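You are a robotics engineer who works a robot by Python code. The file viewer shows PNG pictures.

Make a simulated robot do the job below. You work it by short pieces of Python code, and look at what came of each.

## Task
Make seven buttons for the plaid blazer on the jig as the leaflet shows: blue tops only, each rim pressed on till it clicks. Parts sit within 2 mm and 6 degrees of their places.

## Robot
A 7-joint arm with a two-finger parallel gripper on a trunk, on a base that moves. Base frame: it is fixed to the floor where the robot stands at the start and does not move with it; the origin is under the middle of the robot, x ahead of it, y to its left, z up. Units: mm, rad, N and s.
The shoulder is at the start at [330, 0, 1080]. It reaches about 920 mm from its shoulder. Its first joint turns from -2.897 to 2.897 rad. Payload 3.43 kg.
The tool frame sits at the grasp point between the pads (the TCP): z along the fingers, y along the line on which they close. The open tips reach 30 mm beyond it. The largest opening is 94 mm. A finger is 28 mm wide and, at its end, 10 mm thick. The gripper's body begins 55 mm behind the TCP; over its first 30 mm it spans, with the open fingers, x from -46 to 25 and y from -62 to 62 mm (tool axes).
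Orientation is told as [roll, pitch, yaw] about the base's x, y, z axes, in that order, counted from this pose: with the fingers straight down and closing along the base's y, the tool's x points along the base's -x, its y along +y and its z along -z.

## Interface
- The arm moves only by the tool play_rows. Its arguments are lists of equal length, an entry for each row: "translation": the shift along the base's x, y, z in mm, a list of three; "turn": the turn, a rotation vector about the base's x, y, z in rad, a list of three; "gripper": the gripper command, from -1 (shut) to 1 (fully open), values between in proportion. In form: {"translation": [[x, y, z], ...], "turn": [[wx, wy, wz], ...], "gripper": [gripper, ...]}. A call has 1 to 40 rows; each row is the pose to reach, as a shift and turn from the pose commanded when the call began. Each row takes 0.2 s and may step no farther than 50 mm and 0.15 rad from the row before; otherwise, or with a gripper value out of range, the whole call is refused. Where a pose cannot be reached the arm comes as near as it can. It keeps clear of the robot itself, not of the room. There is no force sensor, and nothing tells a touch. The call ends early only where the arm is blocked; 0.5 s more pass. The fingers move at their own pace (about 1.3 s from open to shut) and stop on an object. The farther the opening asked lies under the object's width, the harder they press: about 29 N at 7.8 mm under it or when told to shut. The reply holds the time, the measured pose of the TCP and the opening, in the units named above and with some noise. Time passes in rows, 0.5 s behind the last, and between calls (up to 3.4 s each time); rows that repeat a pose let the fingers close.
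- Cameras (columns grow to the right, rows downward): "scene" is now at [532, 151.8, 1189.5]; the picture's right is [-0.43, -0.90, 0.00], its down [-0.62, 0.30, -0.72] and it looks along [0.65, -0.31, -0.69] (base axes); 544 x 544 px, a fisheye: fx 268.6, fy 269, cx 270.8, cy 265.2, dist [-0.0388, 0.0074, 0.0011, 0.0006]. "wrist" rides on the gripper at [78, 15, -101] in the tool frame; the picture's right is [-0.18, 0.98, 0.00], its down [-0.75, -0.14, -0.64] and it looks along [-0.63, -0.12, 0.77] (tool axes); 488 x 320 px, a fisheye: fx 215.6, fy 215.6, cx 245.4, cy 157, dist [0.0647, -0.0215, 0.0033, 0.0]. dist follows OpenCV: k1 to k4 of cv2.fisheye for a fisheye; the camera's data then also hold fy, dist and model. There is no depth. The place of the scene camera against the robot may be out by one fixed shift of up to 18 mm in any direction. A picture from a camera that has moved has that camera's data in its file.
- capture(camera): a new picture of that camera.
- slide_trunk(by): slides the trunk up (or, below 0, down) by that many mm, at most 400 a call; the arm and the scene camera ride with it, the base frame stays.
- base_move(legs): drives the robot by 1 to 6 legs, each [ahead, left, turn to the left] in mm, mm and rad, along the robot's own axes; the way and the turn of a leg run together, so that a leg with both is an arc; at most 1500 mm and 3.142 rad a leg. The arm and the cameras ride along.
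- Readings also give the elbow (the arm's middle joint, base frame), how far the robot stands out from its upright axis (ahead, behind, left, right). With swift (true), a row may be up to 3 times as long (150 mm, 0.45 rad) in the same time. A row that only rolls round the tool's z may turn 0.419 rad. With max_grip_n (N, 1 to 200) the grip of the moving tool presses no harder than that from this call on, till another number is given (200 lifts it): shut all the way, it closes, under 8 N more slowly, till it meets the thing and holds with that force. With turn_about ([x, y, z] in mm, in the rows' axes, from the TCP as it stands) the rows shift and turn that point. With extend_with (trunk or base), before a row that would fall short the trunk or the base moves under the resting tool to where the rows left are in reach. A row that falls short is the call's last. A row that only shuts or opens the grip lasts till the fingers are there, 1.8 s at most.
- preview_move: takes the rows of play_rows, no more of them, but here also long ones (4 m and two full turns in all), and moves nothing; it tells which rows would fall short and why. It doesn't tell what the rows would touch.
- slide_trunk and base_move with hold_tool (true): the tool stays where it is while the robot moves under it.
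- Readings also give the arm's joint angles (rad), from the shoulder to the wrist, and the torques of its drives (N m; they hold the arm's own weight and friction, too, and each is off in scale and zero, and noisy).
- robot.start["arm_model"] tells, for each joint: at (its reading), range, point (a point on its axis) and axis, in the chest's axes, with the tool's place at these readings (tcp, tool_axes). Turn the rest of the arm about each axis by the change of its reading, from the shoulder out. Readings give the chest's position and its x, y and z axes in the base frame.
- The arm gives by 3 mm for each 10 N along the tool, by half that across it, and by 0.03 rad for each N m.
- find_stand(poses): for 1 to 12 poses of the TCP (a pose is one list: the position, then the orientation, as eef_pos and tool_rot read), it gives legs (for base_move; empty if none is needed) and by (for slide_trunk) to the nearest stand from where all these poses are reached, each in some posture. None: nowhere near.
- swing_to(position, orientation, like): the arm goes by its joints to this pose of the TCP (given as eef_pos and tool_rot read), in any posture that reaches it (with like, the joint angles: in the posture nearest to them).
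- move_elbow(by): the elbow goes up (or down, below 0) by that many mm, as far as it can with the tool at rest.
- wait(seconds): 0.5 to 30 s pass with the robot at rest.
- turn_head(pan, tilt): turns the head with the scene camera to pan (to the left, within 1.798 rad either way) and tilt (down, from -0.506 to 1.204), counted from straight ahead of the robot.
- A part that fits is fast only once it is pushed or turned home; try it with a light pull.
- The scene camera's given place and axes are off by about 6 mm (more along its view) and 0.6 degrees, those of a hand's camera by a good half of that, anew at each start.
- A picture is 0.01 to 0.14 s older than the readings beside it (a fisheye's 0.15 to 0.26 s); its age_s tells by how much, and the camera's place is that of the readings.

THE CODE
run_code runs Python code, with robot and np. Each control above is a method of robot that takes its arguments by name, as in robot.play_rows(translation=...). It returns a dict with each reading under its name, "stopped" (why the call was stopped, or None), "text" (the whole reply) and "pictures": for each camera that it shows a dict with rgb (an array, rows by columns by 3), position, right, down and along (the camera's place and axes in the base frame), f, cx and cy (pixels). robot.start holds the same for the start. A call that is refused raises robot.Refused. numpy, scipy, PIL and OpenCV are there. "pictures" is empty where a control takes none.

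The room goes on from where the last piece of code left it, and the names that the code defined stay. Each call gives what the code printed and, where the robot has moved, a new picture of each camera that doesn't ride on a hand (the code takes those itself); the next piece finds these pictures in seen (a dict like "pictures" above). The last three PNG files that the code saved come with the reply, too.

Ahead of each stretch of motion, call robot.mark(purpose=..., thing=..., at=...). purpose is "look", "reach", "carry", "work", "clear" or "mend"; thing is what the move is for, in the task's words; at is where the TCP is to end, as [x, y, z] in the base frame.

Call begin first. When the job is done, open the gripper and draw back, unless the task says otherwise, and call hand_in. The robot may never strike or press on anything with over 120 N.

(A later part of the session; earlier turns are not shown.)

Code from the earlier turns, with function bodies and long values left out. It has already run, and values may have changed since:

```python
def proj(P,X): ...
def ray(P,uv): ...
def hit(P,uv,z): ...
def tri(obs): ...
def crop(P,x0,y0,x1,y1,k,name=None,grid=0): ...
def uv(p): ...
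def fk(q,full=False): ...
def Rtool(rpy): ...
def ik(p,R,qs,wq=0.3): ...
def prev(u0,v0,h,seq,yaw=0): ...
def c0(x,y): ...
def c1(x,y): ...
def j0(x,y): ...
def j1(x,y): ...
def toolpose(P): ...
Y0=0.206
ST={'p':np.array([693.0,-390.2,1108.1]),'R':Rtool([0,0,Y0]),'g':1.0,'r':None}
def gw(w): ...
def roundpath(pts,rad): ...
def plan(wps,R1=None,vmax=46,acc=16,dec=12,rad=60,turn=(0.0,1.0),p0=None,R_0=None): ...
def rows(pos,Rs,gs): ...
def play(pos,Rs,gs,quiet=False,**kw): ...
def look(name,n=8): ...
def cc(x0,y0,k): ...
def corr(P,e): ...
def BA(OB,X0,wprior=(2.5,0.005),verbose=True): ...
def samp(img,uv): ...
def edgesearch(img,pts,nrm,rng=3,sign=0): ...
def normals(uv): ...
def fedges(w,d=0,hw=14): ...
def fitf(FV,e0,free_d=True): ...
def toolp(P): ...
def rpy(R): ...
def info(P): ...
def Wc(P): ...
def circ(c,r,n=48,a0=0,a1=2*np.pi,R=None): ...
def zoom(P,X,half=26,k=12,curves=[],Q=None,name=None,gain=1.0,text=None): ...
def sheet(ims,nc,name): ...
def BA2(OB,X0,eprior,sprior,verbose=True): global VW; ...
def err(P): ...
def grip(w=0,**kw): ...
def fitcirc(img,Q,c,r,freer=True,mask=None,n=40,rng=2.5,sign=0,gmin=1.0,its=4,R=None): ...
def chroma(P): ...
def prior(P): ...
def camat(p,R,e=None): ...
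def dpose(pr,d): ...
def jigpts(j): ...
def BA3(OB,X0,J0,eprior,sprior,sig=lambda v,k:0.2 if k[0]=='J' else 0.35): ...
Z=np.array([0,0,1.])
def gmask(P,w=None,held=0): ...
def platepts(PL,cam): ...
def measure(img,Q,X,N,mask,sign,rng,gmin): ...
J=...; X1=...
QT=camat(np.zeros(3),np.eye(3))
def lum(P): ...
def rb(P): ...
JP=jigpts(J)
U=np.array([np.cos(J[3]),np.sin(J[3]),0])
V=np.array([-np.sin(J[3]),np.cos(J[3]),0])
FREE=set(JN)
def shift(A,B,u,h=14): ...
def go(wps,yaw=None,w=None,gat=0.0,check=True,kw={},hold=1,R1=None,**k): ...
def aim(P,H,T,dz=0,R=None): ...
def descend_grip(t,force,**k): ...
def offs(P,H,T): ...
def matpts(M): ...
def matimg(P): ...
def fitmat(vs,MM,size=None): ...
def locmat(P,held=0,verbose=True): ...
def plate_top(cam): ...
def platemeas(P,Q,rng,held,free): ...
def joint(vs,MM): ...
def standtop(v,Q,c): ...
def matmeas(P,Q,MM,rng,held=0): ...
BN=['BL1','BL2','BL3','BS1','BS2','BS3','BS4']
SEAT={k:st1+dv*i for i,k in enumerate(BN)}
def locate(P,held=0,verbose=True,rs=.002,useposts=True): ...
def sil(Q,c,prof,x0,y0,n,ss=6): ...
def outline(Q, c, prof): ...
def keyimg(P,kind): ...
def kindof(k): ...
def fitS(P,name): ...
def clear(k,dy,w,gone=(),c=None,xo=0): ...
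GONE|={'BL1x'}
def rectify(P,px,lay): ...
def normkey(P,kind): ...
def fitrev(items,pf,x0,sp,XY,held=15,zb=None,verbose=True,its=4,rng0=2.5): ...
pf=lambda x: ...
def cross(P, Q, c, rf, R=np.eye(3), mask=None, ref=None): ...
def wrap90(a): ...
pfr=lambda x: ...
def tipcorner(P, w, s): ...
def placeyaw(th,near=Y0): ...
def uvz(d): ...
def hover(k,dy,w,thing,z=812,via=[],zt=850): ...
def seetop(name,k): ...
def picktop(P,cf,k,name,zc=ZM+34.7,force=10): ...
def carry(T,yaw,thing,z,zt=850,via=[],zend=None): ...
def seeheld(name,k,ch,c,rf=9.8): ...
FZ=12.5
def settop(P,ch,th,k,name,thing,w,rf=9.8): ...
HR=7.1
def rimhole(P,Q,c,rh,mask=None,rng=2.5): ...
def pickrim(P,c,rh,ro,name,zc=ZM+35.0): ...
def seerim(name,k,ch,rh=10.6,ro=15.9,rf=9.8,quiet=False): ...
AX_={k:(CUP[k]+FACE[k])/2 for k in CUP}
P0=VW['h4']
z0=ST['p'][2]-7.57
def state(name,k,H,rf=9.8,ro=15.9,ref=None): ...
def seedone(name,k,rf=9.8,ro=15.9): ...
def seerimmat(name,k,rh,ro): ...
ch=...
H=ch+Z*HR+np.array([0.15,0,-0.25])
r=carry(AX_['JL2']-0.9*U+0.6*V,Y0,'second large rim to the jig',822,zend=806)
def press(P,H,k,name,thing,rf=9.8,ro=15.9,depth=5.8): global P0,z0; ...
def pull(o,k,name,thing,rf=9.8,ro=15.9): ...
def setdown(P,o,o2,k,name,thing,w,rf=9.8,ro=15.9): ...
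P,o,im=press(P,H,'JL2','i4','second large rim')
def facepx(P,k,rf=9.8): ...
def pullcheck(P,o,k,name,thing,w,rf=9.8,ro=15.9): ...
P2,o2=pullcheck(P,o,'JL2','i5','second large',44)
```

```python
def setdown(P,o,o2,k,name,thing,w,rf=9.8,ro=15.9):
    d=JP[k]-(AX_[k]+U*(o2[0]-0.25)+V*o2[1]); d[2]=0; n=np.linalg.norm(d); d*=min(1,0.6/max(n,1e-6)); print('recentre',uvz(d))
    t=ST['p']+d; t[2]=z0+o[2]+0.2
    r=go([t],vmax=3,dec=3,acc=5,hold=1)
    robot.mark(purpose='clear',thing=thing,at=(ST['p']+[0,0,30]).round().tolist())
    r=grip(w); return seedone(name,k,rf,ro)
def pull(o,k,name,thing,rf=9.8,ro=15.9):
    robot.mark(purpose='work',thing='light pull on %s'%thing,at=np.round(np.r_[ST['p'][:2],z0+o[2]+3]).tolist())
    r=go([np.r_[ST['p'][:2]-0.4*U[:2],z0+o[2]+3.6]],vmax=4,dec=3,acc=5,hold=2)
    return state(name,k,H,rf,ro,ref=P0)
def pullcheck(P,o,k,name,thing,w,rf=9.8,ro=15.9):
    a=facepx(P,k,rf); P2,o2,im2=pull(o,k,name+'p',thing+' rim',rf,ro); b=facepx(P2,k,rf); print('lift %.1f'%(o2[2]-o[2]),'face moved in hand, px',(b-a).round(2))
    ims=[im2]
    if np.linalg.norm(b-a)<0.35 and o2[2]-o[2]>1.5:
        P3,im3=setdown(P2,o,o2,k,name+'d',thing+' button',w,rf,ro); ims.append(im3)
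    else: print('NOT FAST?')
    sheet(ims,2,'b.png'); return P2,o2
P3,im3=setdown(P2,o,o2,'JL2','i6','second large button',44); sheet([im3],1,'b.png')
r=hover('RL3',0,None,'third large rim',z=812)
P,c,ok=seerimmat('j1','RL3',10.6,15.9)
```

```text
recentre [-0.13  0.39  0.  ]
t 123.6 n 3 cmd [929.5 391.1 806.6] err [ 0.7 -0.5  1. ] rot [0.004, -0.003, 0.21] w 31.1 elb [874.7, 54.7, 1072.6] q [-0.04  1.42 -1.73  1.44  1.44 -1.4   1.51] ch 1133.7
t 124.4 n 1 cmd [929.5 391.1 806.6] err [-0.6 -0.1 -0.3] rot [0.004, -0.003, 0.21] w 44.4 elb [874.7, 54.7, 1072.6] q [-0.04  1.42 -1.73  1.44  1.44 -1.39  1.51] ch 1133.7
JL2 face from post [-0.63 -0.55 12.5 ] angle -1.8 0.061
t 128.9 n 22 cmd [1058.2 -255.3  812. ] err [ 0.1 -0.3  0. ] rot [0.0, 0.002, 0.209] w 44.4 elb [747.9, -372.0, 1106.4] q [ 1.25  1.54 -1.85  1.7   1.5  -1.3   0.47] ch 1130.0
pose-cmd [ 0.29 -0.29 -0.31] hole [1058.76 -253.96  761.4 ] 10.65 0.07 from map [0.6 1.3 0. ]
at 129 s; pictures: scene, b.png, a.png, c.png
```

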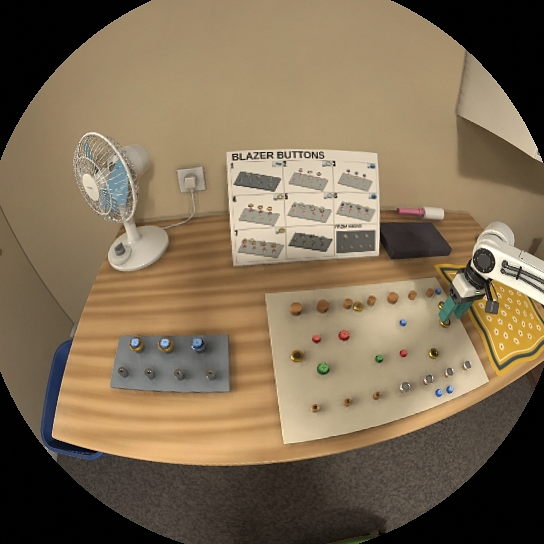

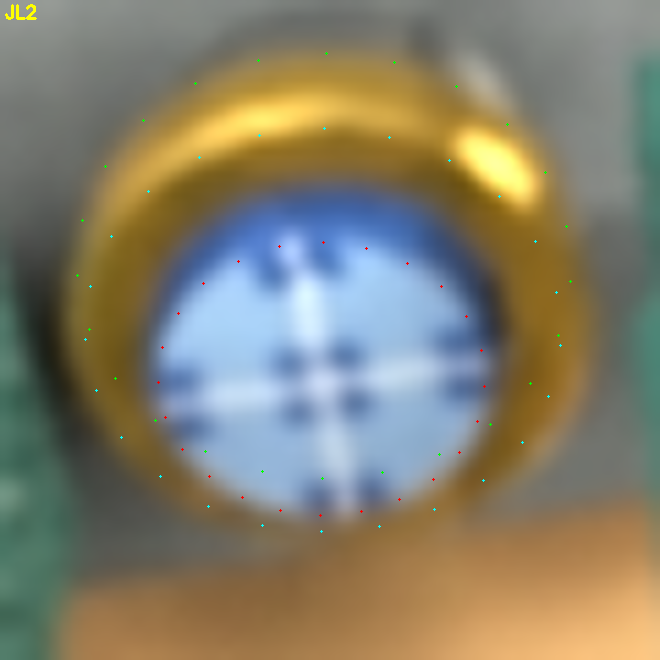

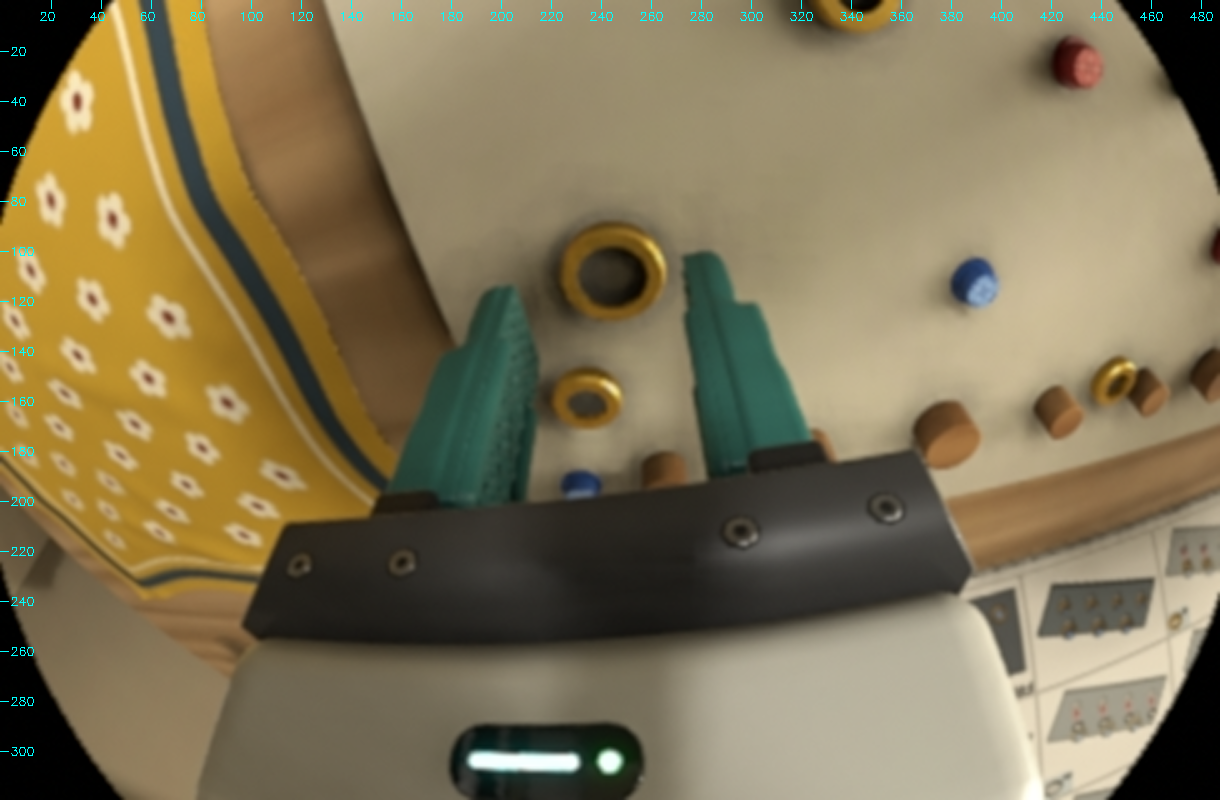

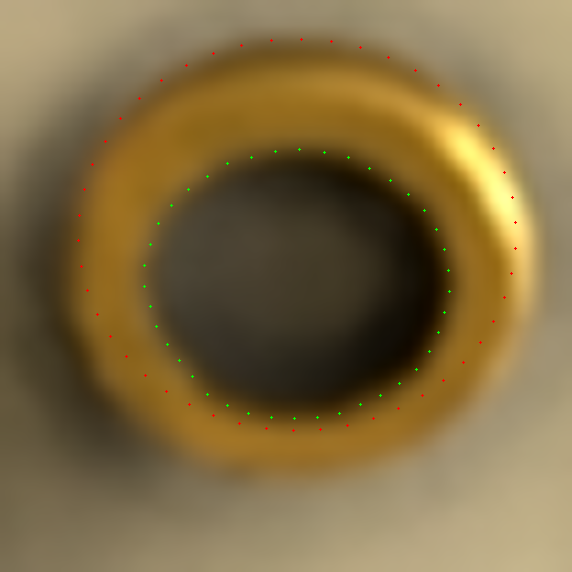

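```python
ch=pickrim(P,c,10.6,15.9,'j2'); GONE.add('RL3')
if 30.5<ST['r']['gripper_width']<32.2 and abs(ch[0])<2:
    H=ch+Z*HR+np.array([0.15,0,-0.25])
    r=carry(AX_['JL3']-0.8*U+0.6*V+U*H[0],Y0,'third large rim to the jig',822,zend=806)
    P,c2,o,im=seerim('j3','JL3',ch); offs(P,H,AX_['JL3']); k='JL2'
    cf,th,amp=cross(P,P['Q'],JP[k]+Z*FZ,9.8); print(k,'face from post',uvz(cf-JP[k]),'angle',np.degrees(wrap90(th-J[3])),amp); b=np.r_[cf[:2],JP[k][2]]
    sheet([im,zoom(P,JP[k]+Z*6,28,11,[circ(cf,9.8,24),circ(b,15.9,24),circ(b+Z*7.7,14.7,24)],Q=P['Q'],gain=1.3)],2,'c.png')
```

```text
t 130.9 n 6 cmd [1058.5 -253.2  789.3] err [ 0.3 -0.5  0.5] rot [0.0, 0.0, 0.209] w 31.5 elb [748.7, -370.2, 1089.6] q [ 1.24  1.5  -1.87  1.68  1.46 -1.28  0.47] ch 1130.0
pose-cmd [ 0.79 -0.3  -0.17] hole in tool [-0.3  -0.25 27.62] 10.69 0.11
t 135.4 n 22 cmd [944.  322.9 822. ] err [-0.1  0.  -0.1] rot [0.0, 0.002, 0.209] w 31.5 elb [895.5, -14.9, 1083.1] q [ 0.15  1.47 -1.74  1.66  1.45 -1.41  1.52] ch 1128.1
loc [944.86 322.38 821.31] -cmd [ 0.9  -0.51 -0.69] -prior [ 0.41 -0.62 -0.39] rpy [0.0009 0.0013 0.2099] sd [0.11 0.12 0.13] e1:6/0.12 e2:13/0.10 e3:11/0.06 JS2:16/0.29 JS3:20/0.26 JS4:24/0.28
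hole in tool [-0.42 -0.25 27.62] 10.86 0.12 offset u,v,z [ 0.4  -0.22 14.25]
offset u,v,z [-0.08 -0.32 14.5 ]
JL2 face from post [-0.66 -0.47 12.5 ] angle -2.314010873974615 0.08051990766017293
at 135 s; pictures: scene, b.png, c.png
```

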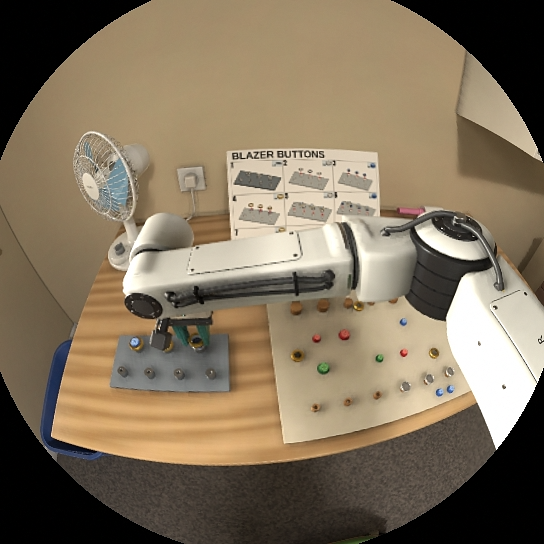

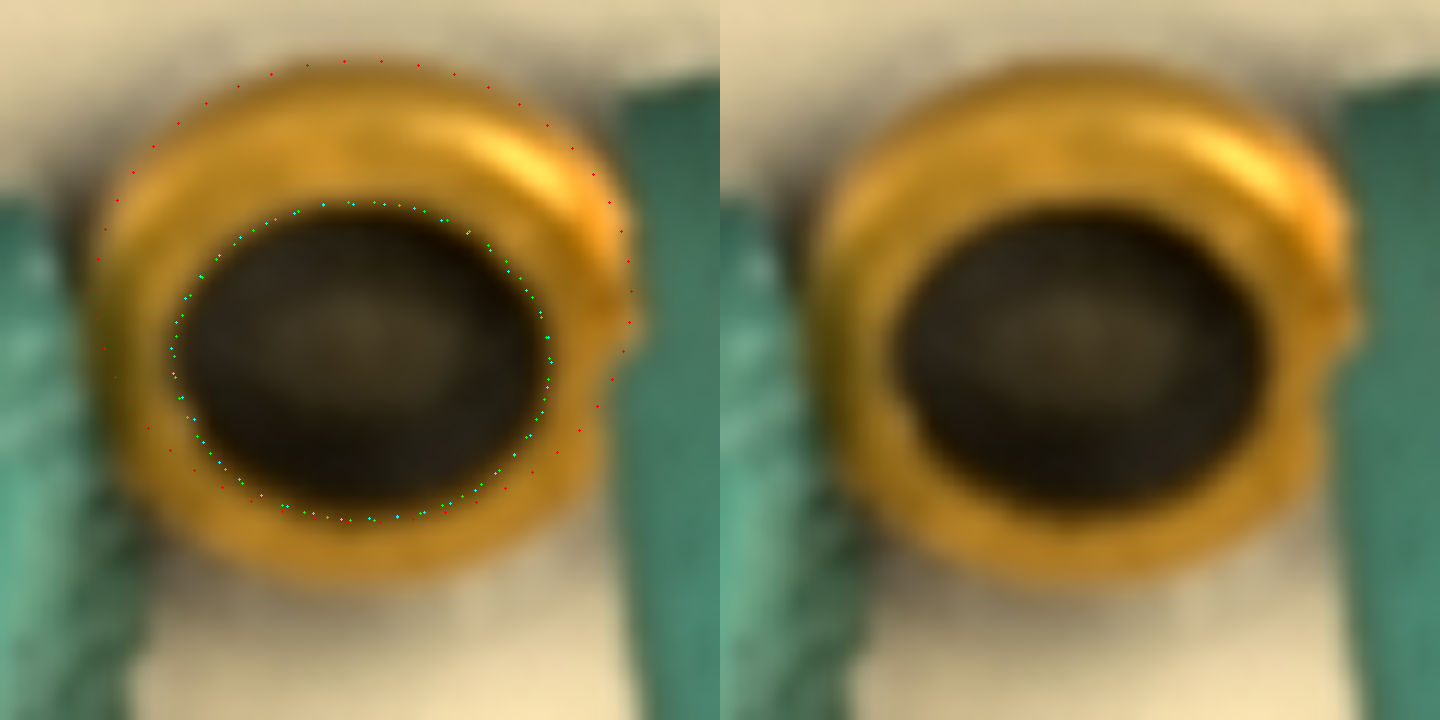

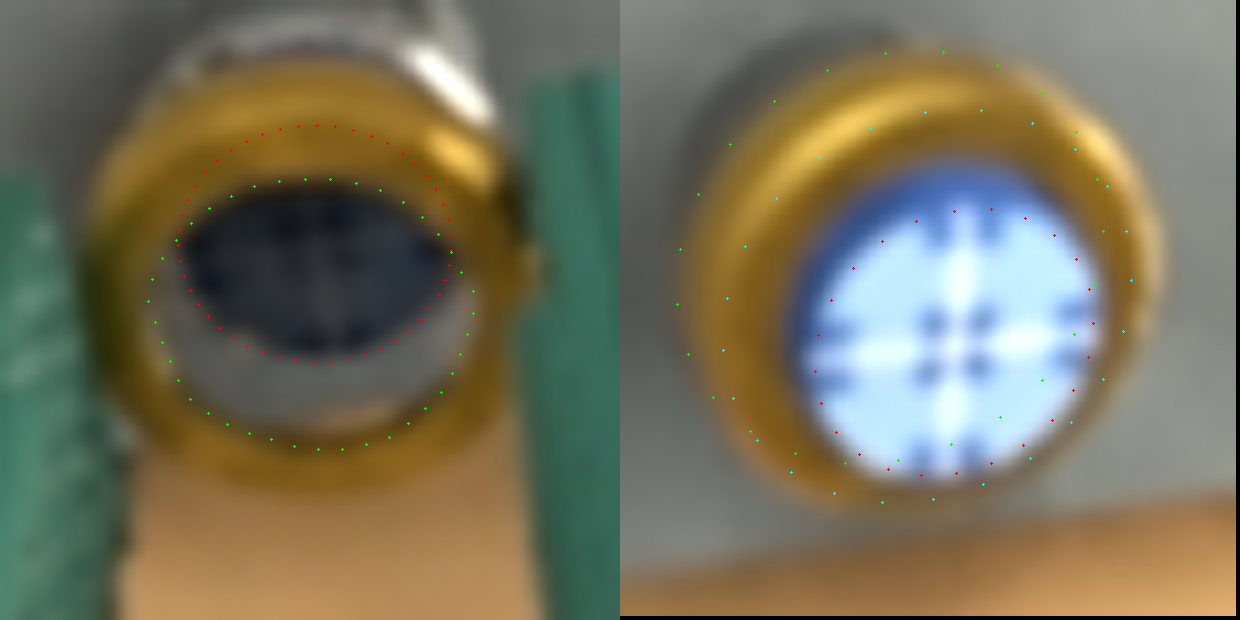

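```python
P,o,im=press(P,H,'JL3','j4','third large rim'); sheet([im],1,'a.png')
if o[2]<0.5: P2,o2=pullcheck(P,o,'JL3','j5','third large',42)
```

```text
t 137.9 n 12 cmd [944.4 323.3 801.7] err [0.2 0.6 5. ] rot [0.0, 0.002, 0.209] w 31.5 elb [893.8, -11.3, 1077.4] q [ 0.14  1.45 -1.77  1.63  1.44 -1.39  1.52] ch 1130.4
j4 cmd -5.8 rim [ 0.37  0.   -0.27] give 5.5 rpy [0.0007 0.0018 0.2099] face [-0.49  0.23] ang -1.4 face px [241.35 129.28] rim px shift [-0.15 -0.59] w 31.5 tq [20.32, 9.98]
t 139.2 n 6 cmd [944.  323.2 810.8] err [ 1.5  0.8 -0.4] rot [0.0, -0.002, 0.208] w 31.5 elb [898.3, -12.4, 1080.0] q [ 0.14  1.45 -1.76  1.64  1.44 -1.39  1.52] ch 1130.2
j5p cmd 3.3 rim [0.28 0.07 2.51] give -0.8 rpy [ 0.0005 -0.0022  0.2099] face [ 1.13 -0.07] ang -1.5 face px [241.4  129.31] rim px shift [-0.16 -0.64] w 31.5 tq [25.02, 15.36]
lift 2.8 face moved in hand, px [0.03 0.01]
recentre [ 0.55 -0.24  0.  ]
t 140.2 n 3 cmd [944.6 323.1 807.4] err [ 0.3 -0.9  0.6] rot [0.0, 0.0, 0.21] w 31.5 elb [893.9, -12.6, 1077.1] q [ 0.14  1.45 -1.76  1.64  1.44 -1.39  1.52] ch 1130.2
t 141.0 n 1 cmd [944.6 323.1 807.4] err [ 0.5 -0.8  0.2] rot [0.0, 0.0, 0.21] w 42.4 elb [895.8, -11.3, 1076.7] q [ 0.14  1.45 -1.76  1.63  1.44 -1.39  1.52] ch 1130.2
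JL3 face from post [-0.99  0.7  12.5 ] angle -1.2 0.042
at 141 s; pictures: scene, a.png, b.png
```

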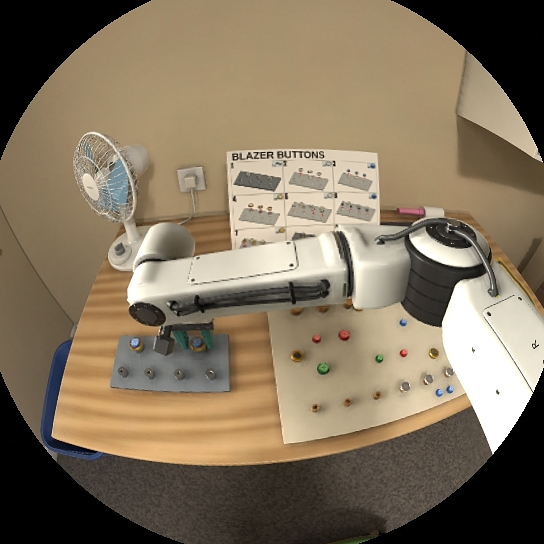

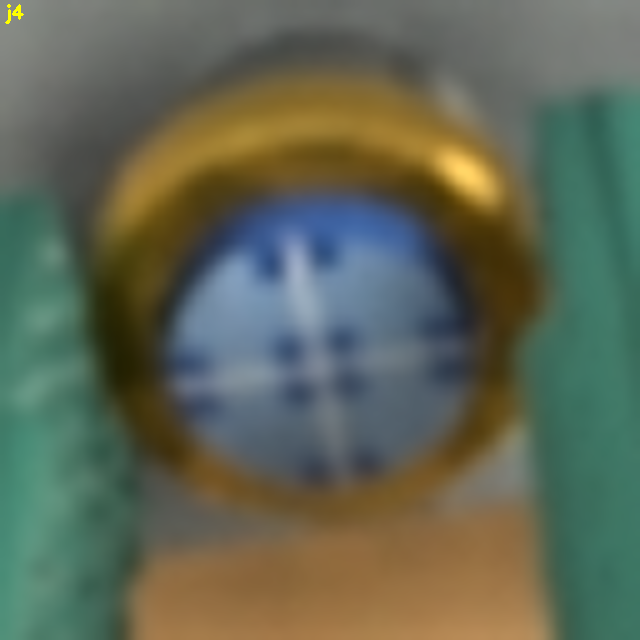

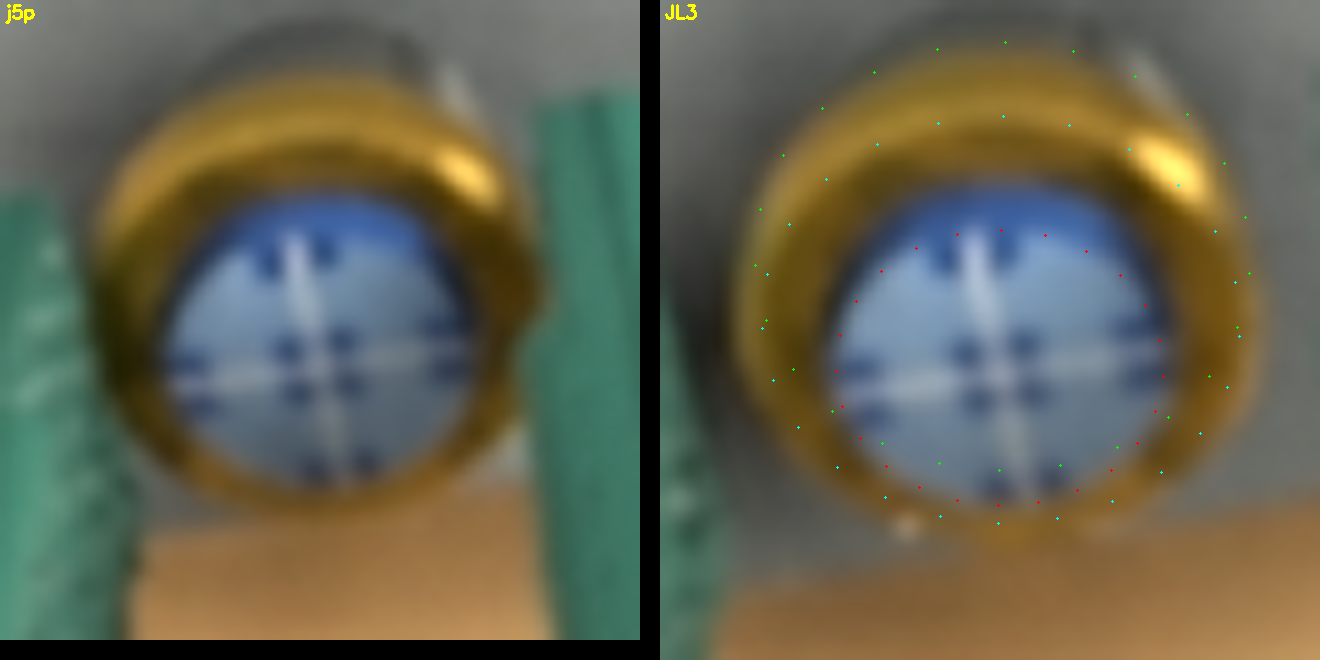

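```python
for k in BN: X1[k]=SEAT[k]+Z*2.7
def seeback(name,k):
    P=look(name,6); locmat(P); pm=P['pose']; pp=prior(P); P['pose']=((pm[0]+pp[0])/2,pp[1]); P['Q']=camat(*P['pose'])
    c=SEAT[k]+Z*4.75; c2,rr,m,e=fitcirc(lum(P),P['Q'],c,9.1,sign=1,rng=3.0,gmin=5,freer=False)
    print('cup',c2.round(2),'from map',uvz(c2-c),round(e,2),len(m))
    crop(P,0,0,488,320,2.5,'a.png',20); sheet([zoom(P,c2,22,14,[circ(c2,9.1),m,circ(c2+Z*.45,10.5)],Q=P['Q'],gain=1.3)],1,'c.png'); return P,c2-Z*4.75
r=hover('BS1',0,34,'first small back',z=815,via=[[915,130,850]])
if r: P,c=seeback('k1','BS1')
```

```text
t 144.5 n 17 cmd [885.7 -98.6 815. ] err [ 0.6 -1.4 -0.4] rot [0.0, -0.002, 0.21] w 34.4 elb [727.1, -388.7, 1120.7] q [ 1.31  1.58 -1.98  2.45  1.26 -1.3   1.17] ch 1127.9
locmat [885.58 -99.76 815.24] -cmd [-0.16 -1.16  0.24] -prior [-0.28 -0.1  -0.13] rpy [ 0.0002 -0.0003  0.2093] sd [0.14 0.56 0.12] [46, 1, 32, 19] 2.8
cup [886.86 -98.15 770.7 ] from map [1.18 0.2  0.  ] 0.3 37
at 145 s; pictures: scene, a.png, c.png
```

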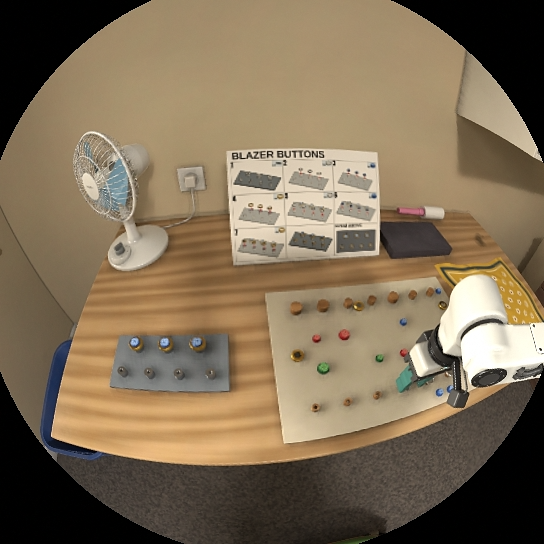

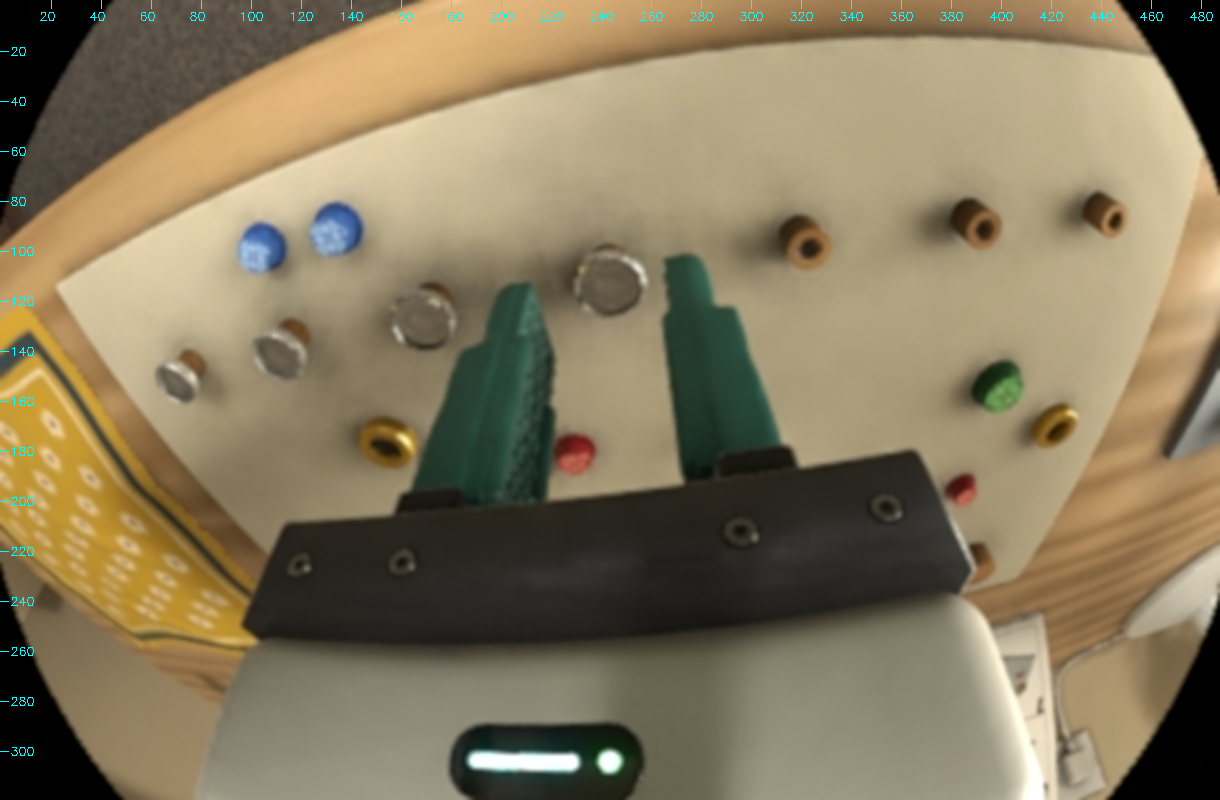

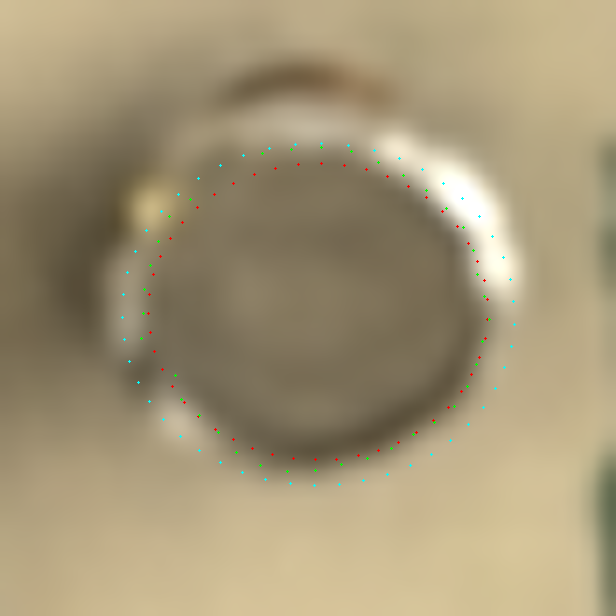

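```python
def pickback(P,c,name):
    t=aim(P,np.array([0,-0.4,31.8]),c,0.4)
    r=descend_grip(t,10,dec=7)
    P=look(name,6); pg,Rg=locmat(P,held=12); H=(c-pg)@Rg; print('seat in tool',H.round(2))
    return P,H
def faredge(P,hz,r=10.5):
    # x of the held back from its far outer edge
    img=lum(P); xs=[]
    cv=circ([0,-0.35,hz-5.2],r,9,np.pi-0.5,np.pi+0.5); uv=proj(QT,cv); nn=np.tile([0.1,1.0],(9,1)); m,g,o=edgesearch(img,uv,nn/np.linalg.norm(nn[0]),3.5,1)
    d=hit(QT,m,hz-5.2); x=d[:,0]+np.sqrt(np.maximum(r*r-(d[:,1]+.35)**2,0)); return np.median(x),m
P,H=pickback(P,SEAT['BS1']+0.4*U,'k2'); x,m=faredge(P,H[2]); print(x)
h=np.array([x,-.35,H[2]]); sheet([zoom(P,h,24,13,[circ(h-Z*5.2,10.5,24),circ(h-Z*4.75,9.1,24),m],Q=QT,gain=1.7),zoom(P,h,24,13,Q=QT,gain=1.7)],2,'b.png')
```

```text
t 146.9 n 5 cmd [886.  -97.  797.8] err [-0.2  1.2  0.6] rot [0.0, 0.0, 0.209] w 21.0 elb [730.0, -389.2, 1103.9] q [ 1.3   1.55 -2.02  2.42  1.21 -1.3   1.17] ch 1128.0
locmat [886.2  -97.37 796.74] -cmd [ 0.19 -0.33 -1.11] -prior [-0.12 -1.01 -0.78] rpy [-0.0015  0.0013  0.2081] sd [0.14 0.59 0.13] [44, 1, 27, 20] 5.4
seat in tool [ 0.26 -1.06 30.79]
0.9360764635840919
at 147 s; pictures: scene, b.png
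```

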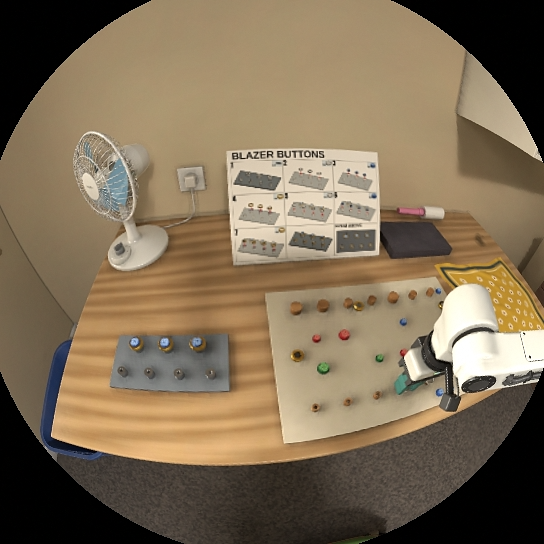

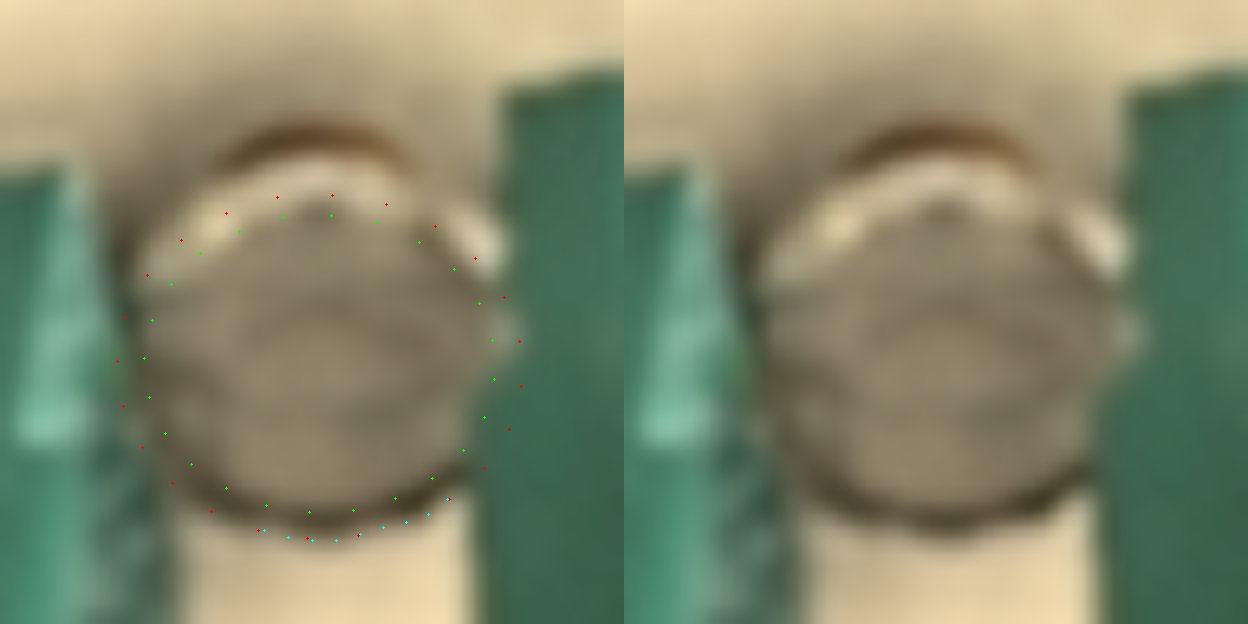

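```python
H=np.array([0.8,-0.35,30.8]); GONE.add('BS1')
def carryback(k,thing,name):
    r=carry(JP[k]+U*(H[0]-0.8)+0.6*V,Y0,thing,772.3+H[2]+13.5,zend=803,via=[[905,110,850]] if False else [])
    if not r: return None
    P=look(name,6); p,R=locate(P,held=12); x,m=faredge(P,H[2]); print('far edge x',round(x,2)); offs(P,H,JP[k])
    crop(P,0,0,488,320,2.5,'a.png',20)
    sheet([zoom(P,JP[k]+Z*8,28,11,[circ(JP[k],9.5,24),circ(p+R@(H-Z*5.2),10.5,24)],Q=P['Q'],gain=1.4)],1,'c.png'); return P
P=carryback('JS1','first small back to the jig','k3')
if P:
  for k in ['JL1','JL2','JL3']:
    cf,th,amp=cross(P,P['Q'],JP[k]+Z*FZ,9.8); print(k,proj(P['Q'],cf).round(0),'face from post',uvz(cf-JP[k]),'angle',np.degrees(wrap90(th-J[3])).round(1),amp.round(3))
```

```text
t 151.2 n 21 cmd [847.  471.6 816.6] err [ 1.  -0.6  0.2] rot [0.0, 0.0, 0.209] w 21.0 elb [835.0, 132.5, 1071.0] q [-0.27  1.42 -1.68  1.35  1.44 -1.43  1.64] ch 1133.5
loc [848.   471.66 815.64] -cmd [ 0.99  0.01 -0.96] -prior [ 0.29  0.32 -0.61] rpy [-0.0006  0.0006  0.2097] sd [0.12 0.11 0.22] e0:24/0.09 e2:9/0.03 e3:6/0.04 JS2:24/0.16
far edge x 1.99
offset u,v,z [ 0.14  0.04 12.5 ]
JL1 [[226. 208.]] face from post [28.92 -9.07 12.5 ] angle -42.8 0.0
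JL2 [[159. 196.]] face from post [-0.76 -0.15 12.5 ] angle -2.8 0.036
JL3 [[108. 201.]] face from post [-0.58  0.53 12.5 ] angle -2.8 0.018
at 151 s; pictures: scene, a.png, c.png
```

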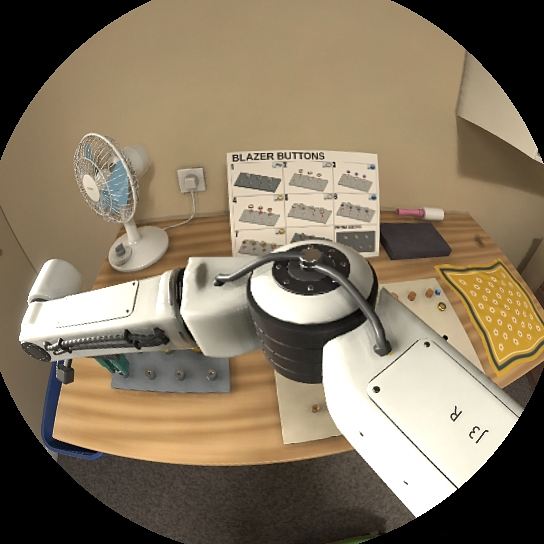

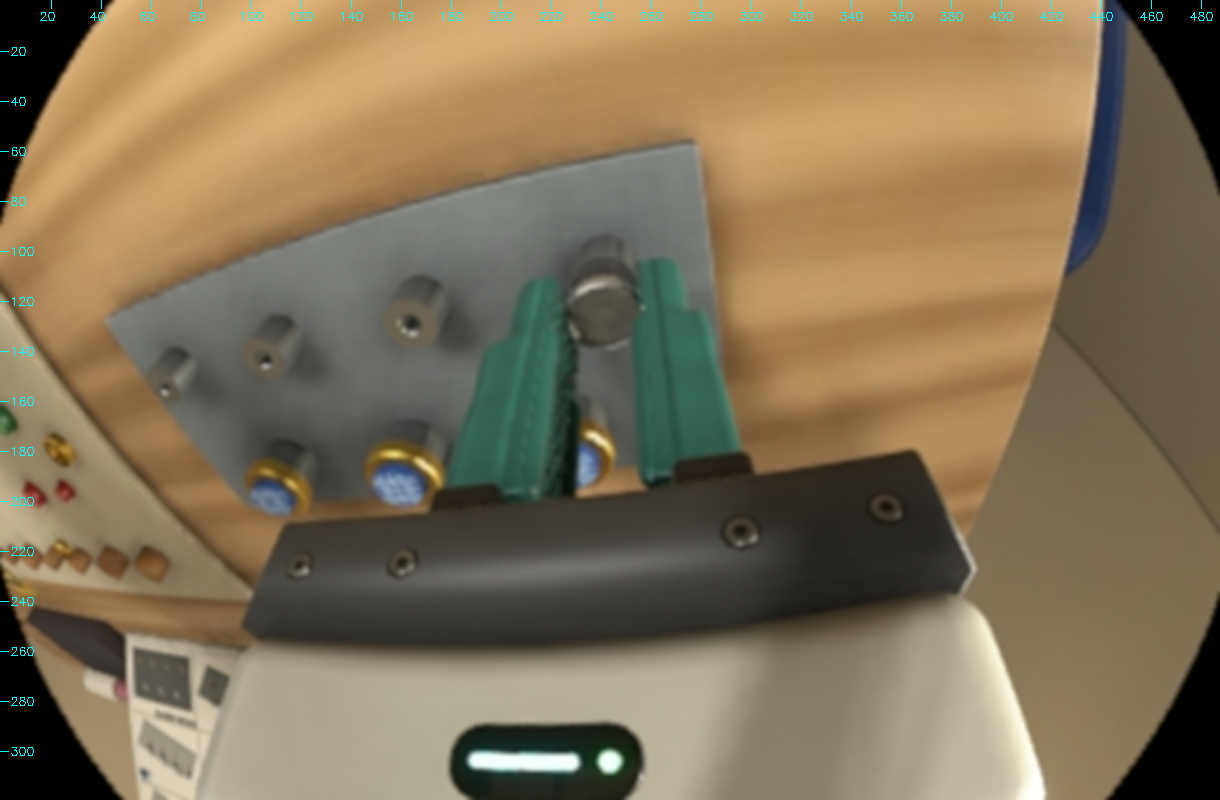

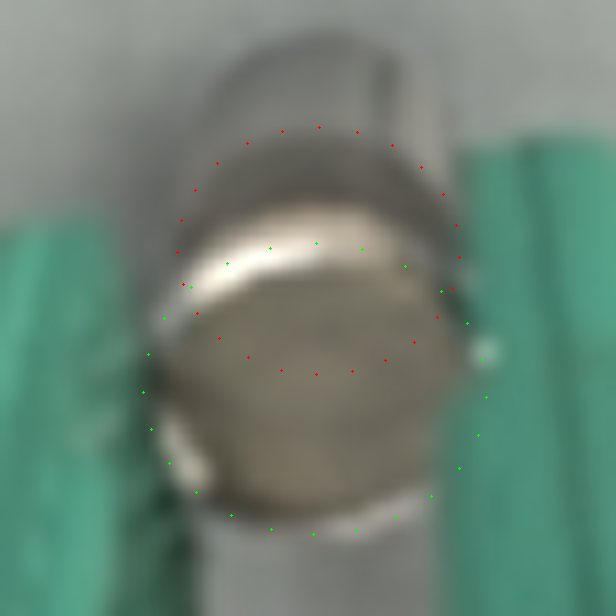

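```python
def setback(P,k,name,thing):
    t=aim(P,H,JP[k]-0.2*U,-0.2)
    r=go([t],vmax=5,dec=3,acc=8,hold=2)
    P1=look(name+'a',4); p,R=locate(P1,held=12); o=offs(P1,H,JP[k]); print('slip px',shift(P,P1,(241,124),11)[0].round(2))
    ims=[zoom(P1,JP[k]+Z*4,24,12,[circ(JP[k]+5.2*Z,10.5,24)],Q=P1['Q'],gain=1.3)]
    if o[2]<1.5:
        robot.mark(purpose='clear',thing=thing,at=(ST['p']+[0,0,30]).round().tolist())
        r=grip(34); FREE.discard(k)
        P2=look(name+'b',4); p,R=locate(P2,verbose=False); c2,rr,m,e=fitcirc(lum(P2),P2['Q'],JP[k]+Z*4.75,9.1,sign=1,rng=1.8,gmin=6); print('released: cup',uvz(c2-JP[k]),round(rr,2),round(e,2))
        ims.append(zoom(P2,JP[k]+Z*4,24,12,[circ(JP[k]+5.2*Z,10.5,24),m],Q=P2['Q'],gain=1.3))
    else: print('NOT RELEASED')
    sheet(ims,2,'b.png'); return o[2]<1.5
setback(P,'JS1','k4','first small back')
```

```text
t 152.5 n 6 cmd [846.7 471.5 803.9] err [ 2.1 -0.  -1.6] rot [0.0, 0.0, 0.209] w 21.0 elb [834.9, 132.2, 1070.1] q [-0.28  1.42 -1.71  1.33  1.45 -1.4   1.64] ch 1131.3
loc [847.81 471.85 802.86] -cmd [ 1.13  0.31 -1.04] -prior [ 0.09  0.16 -0.1 ] rpy [-0.0002  0.0004  0.2079] sd [0.11 0.1  0.21] e0:24/0.12 e2:9/0.05 e3:5/0.03 JS2:24/0.15
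offset u,v,z [ 0.01  0.28 -0.28]
slip px [ 0.1  -0.01]
t 153.3 n 1 cmd [846.7 471.5 803.9] err [ 2.3  0.3 -2. ] rot [0.0, 0.0, 0.209] w 33.9 elb [834.1, 134.0, 1067.7] q [-0.28  1.41 -1.71  1.33  1.45 -1.4   1.63] ch 1131.3
released: cup [-0.1   0.53  4.75] 9.12 0.08
at 153 s; pictures: scene, b.png
```

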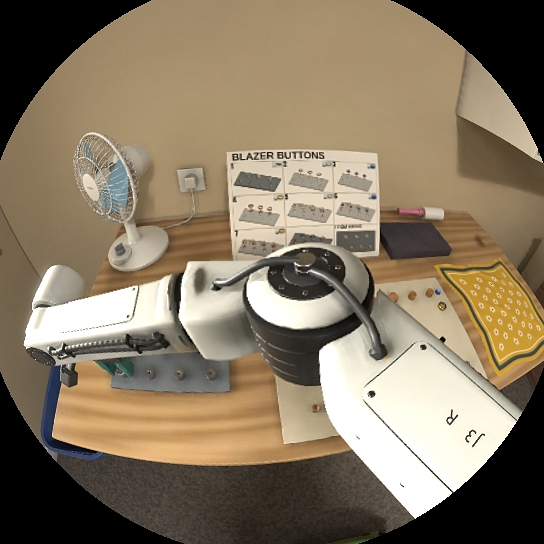

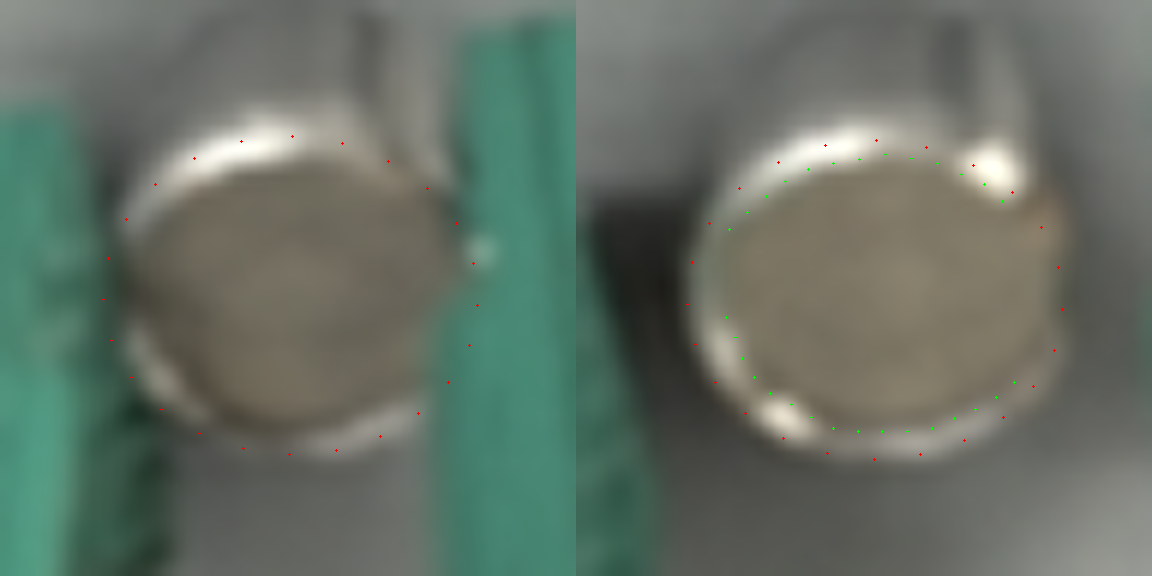

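```python
def seeback(name,k):
    P=look(name,6); locmat(P); pm=P['pose']; pp=prior(P); p=pm[0]+V*((pp[0]-pm[0])@V)*0.5; P['pose']=(p,pm[1]); P['Q']=Q=camat(*P['pose'])
    c=SEAT[k]+0.2*U
    # left and right of the bright ring, and the dark far edge
    crop(P,0,0,488,320,2.5,'a.png',20); sheet([zoom(P,c+Z*5,22,14,[circ(c+Z*4.75,9.1),circ(c+Z*5.2,10.5)],Q=Q,gain=1.3)],1,'c.png'); return P,c
r=hover('BS2',0,None,'second small back',z=815,via=[[900,130,850]])
if r: P,c=seeback('l1','BS2')
```

```text
t 157.8 n 22 cmd [ 899.  -159.3  815. ] err [ 1.1 -0.6  0.1] rot [0.0, 0.0, 0.209] w 33.9 elb [684.2, -408.3, 1123.6] q [ 1.44  1.6  -1.95  2.38  1.31 -1.28  0.97] ch 1123.2
locmat [ 899.4  -160.57  814.98] -cmd [ 0.36 -1.25 -0.02] -prior [-0.79 -0.92  0.05] rpy [-0.0011  0.0016  0.2086] sd [0.16 0.55 0.22] [39, 3, 19, 16] 4.0
at 158 s; pictures: scene, a.png, c.png
```

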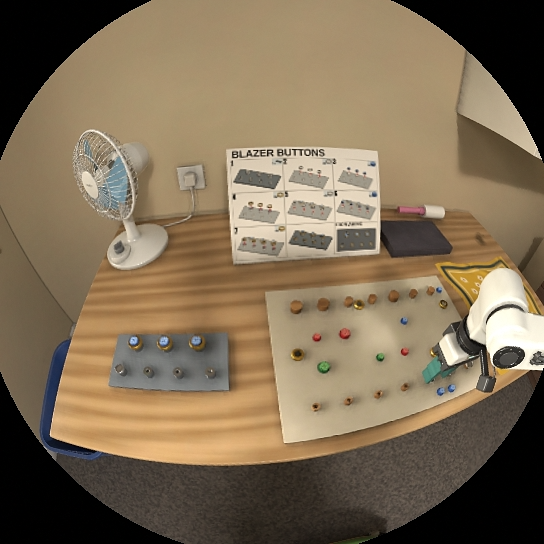

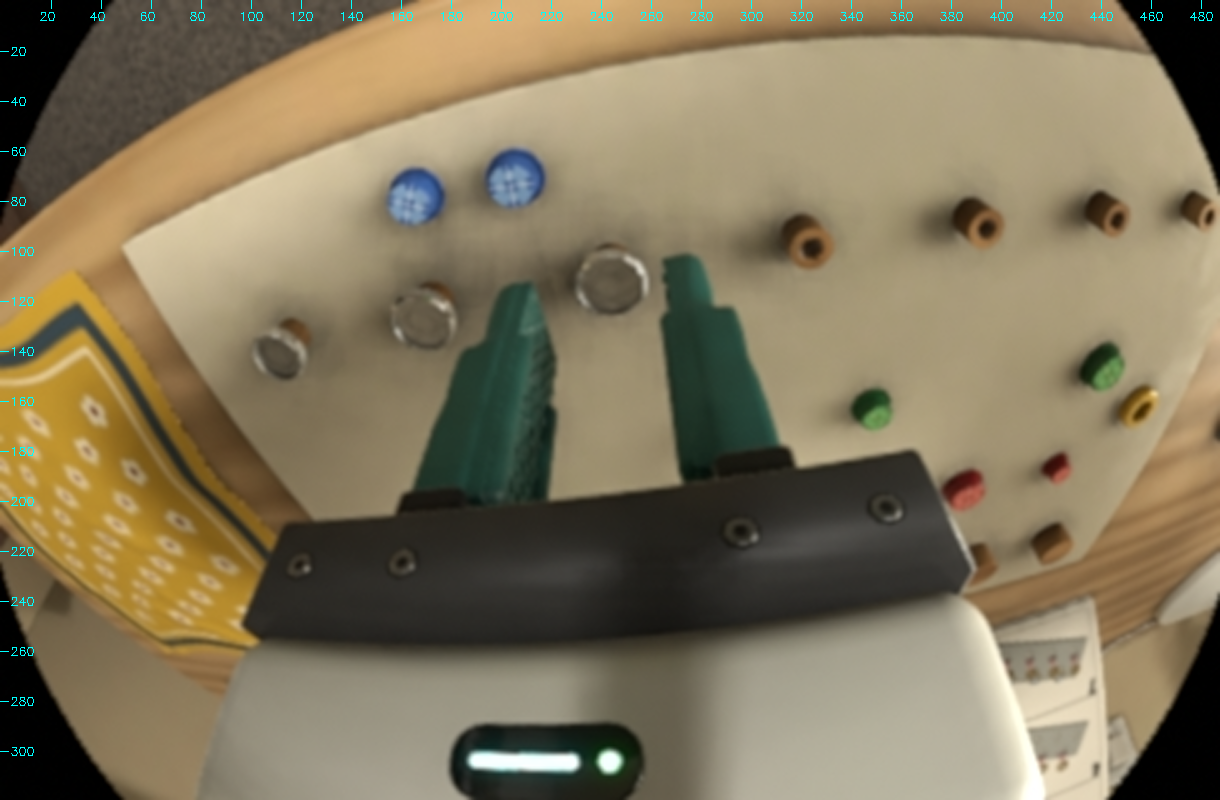

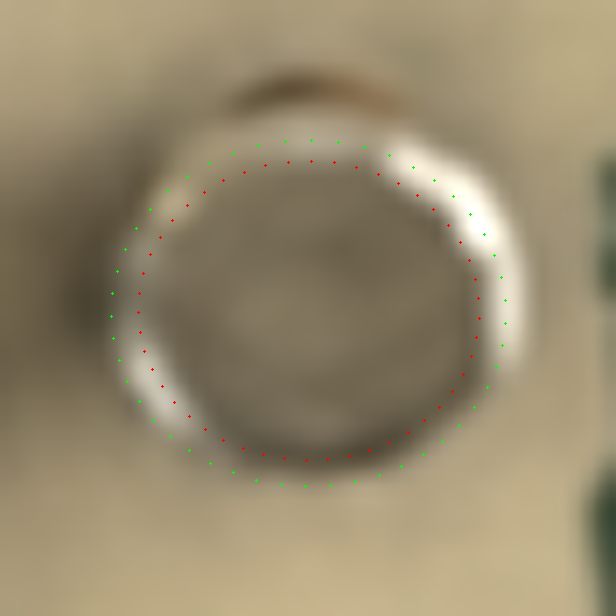

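```python
import inspect
P,H=pickback(P,c+0.4*V-0.2*U,'l2'); x,m=faredge(P,H[2]); print('far edge',x, ST['r']['gripper_width'])
sheet([zoom(P,np.array([x,-0.35,H[2]-5.2]),24,12,[circ([x,-0.35,H[2]-5.2],10.5,24),m],Q=QT,gain=1.5)],1,'c.png'); crop(P,0,0,488,320,2.5,'a.png',20)
```

```text
t 160.3 n 5 cmd [ 898.6 -157.6  798.2] err [ 0.1 -0.1 -0.6] rot [0.0, 0.001, 0.209] w 21.0 elb [691.3, -410.7, 1107.8] q [ 1.43  1.57 -1.99  2.36  1.26 -1.28  0.98] ch 1123.2
locmat [ 898.88 -158.61  798.06] -cmd [ 0.25 -1.02 -0.11] -prior [-0.08 -0.72 -0.22] rpy [-0.0023  0.0028  0.2068] sd [0.15 0.58 0.23] [37, 2, 14, 15] 3.1
seat in tool [-0.1  -0.25 32.11]
far edge -0.30488955571358645 21.0
at 160 s; pictures: scene, c.png, a.png
```

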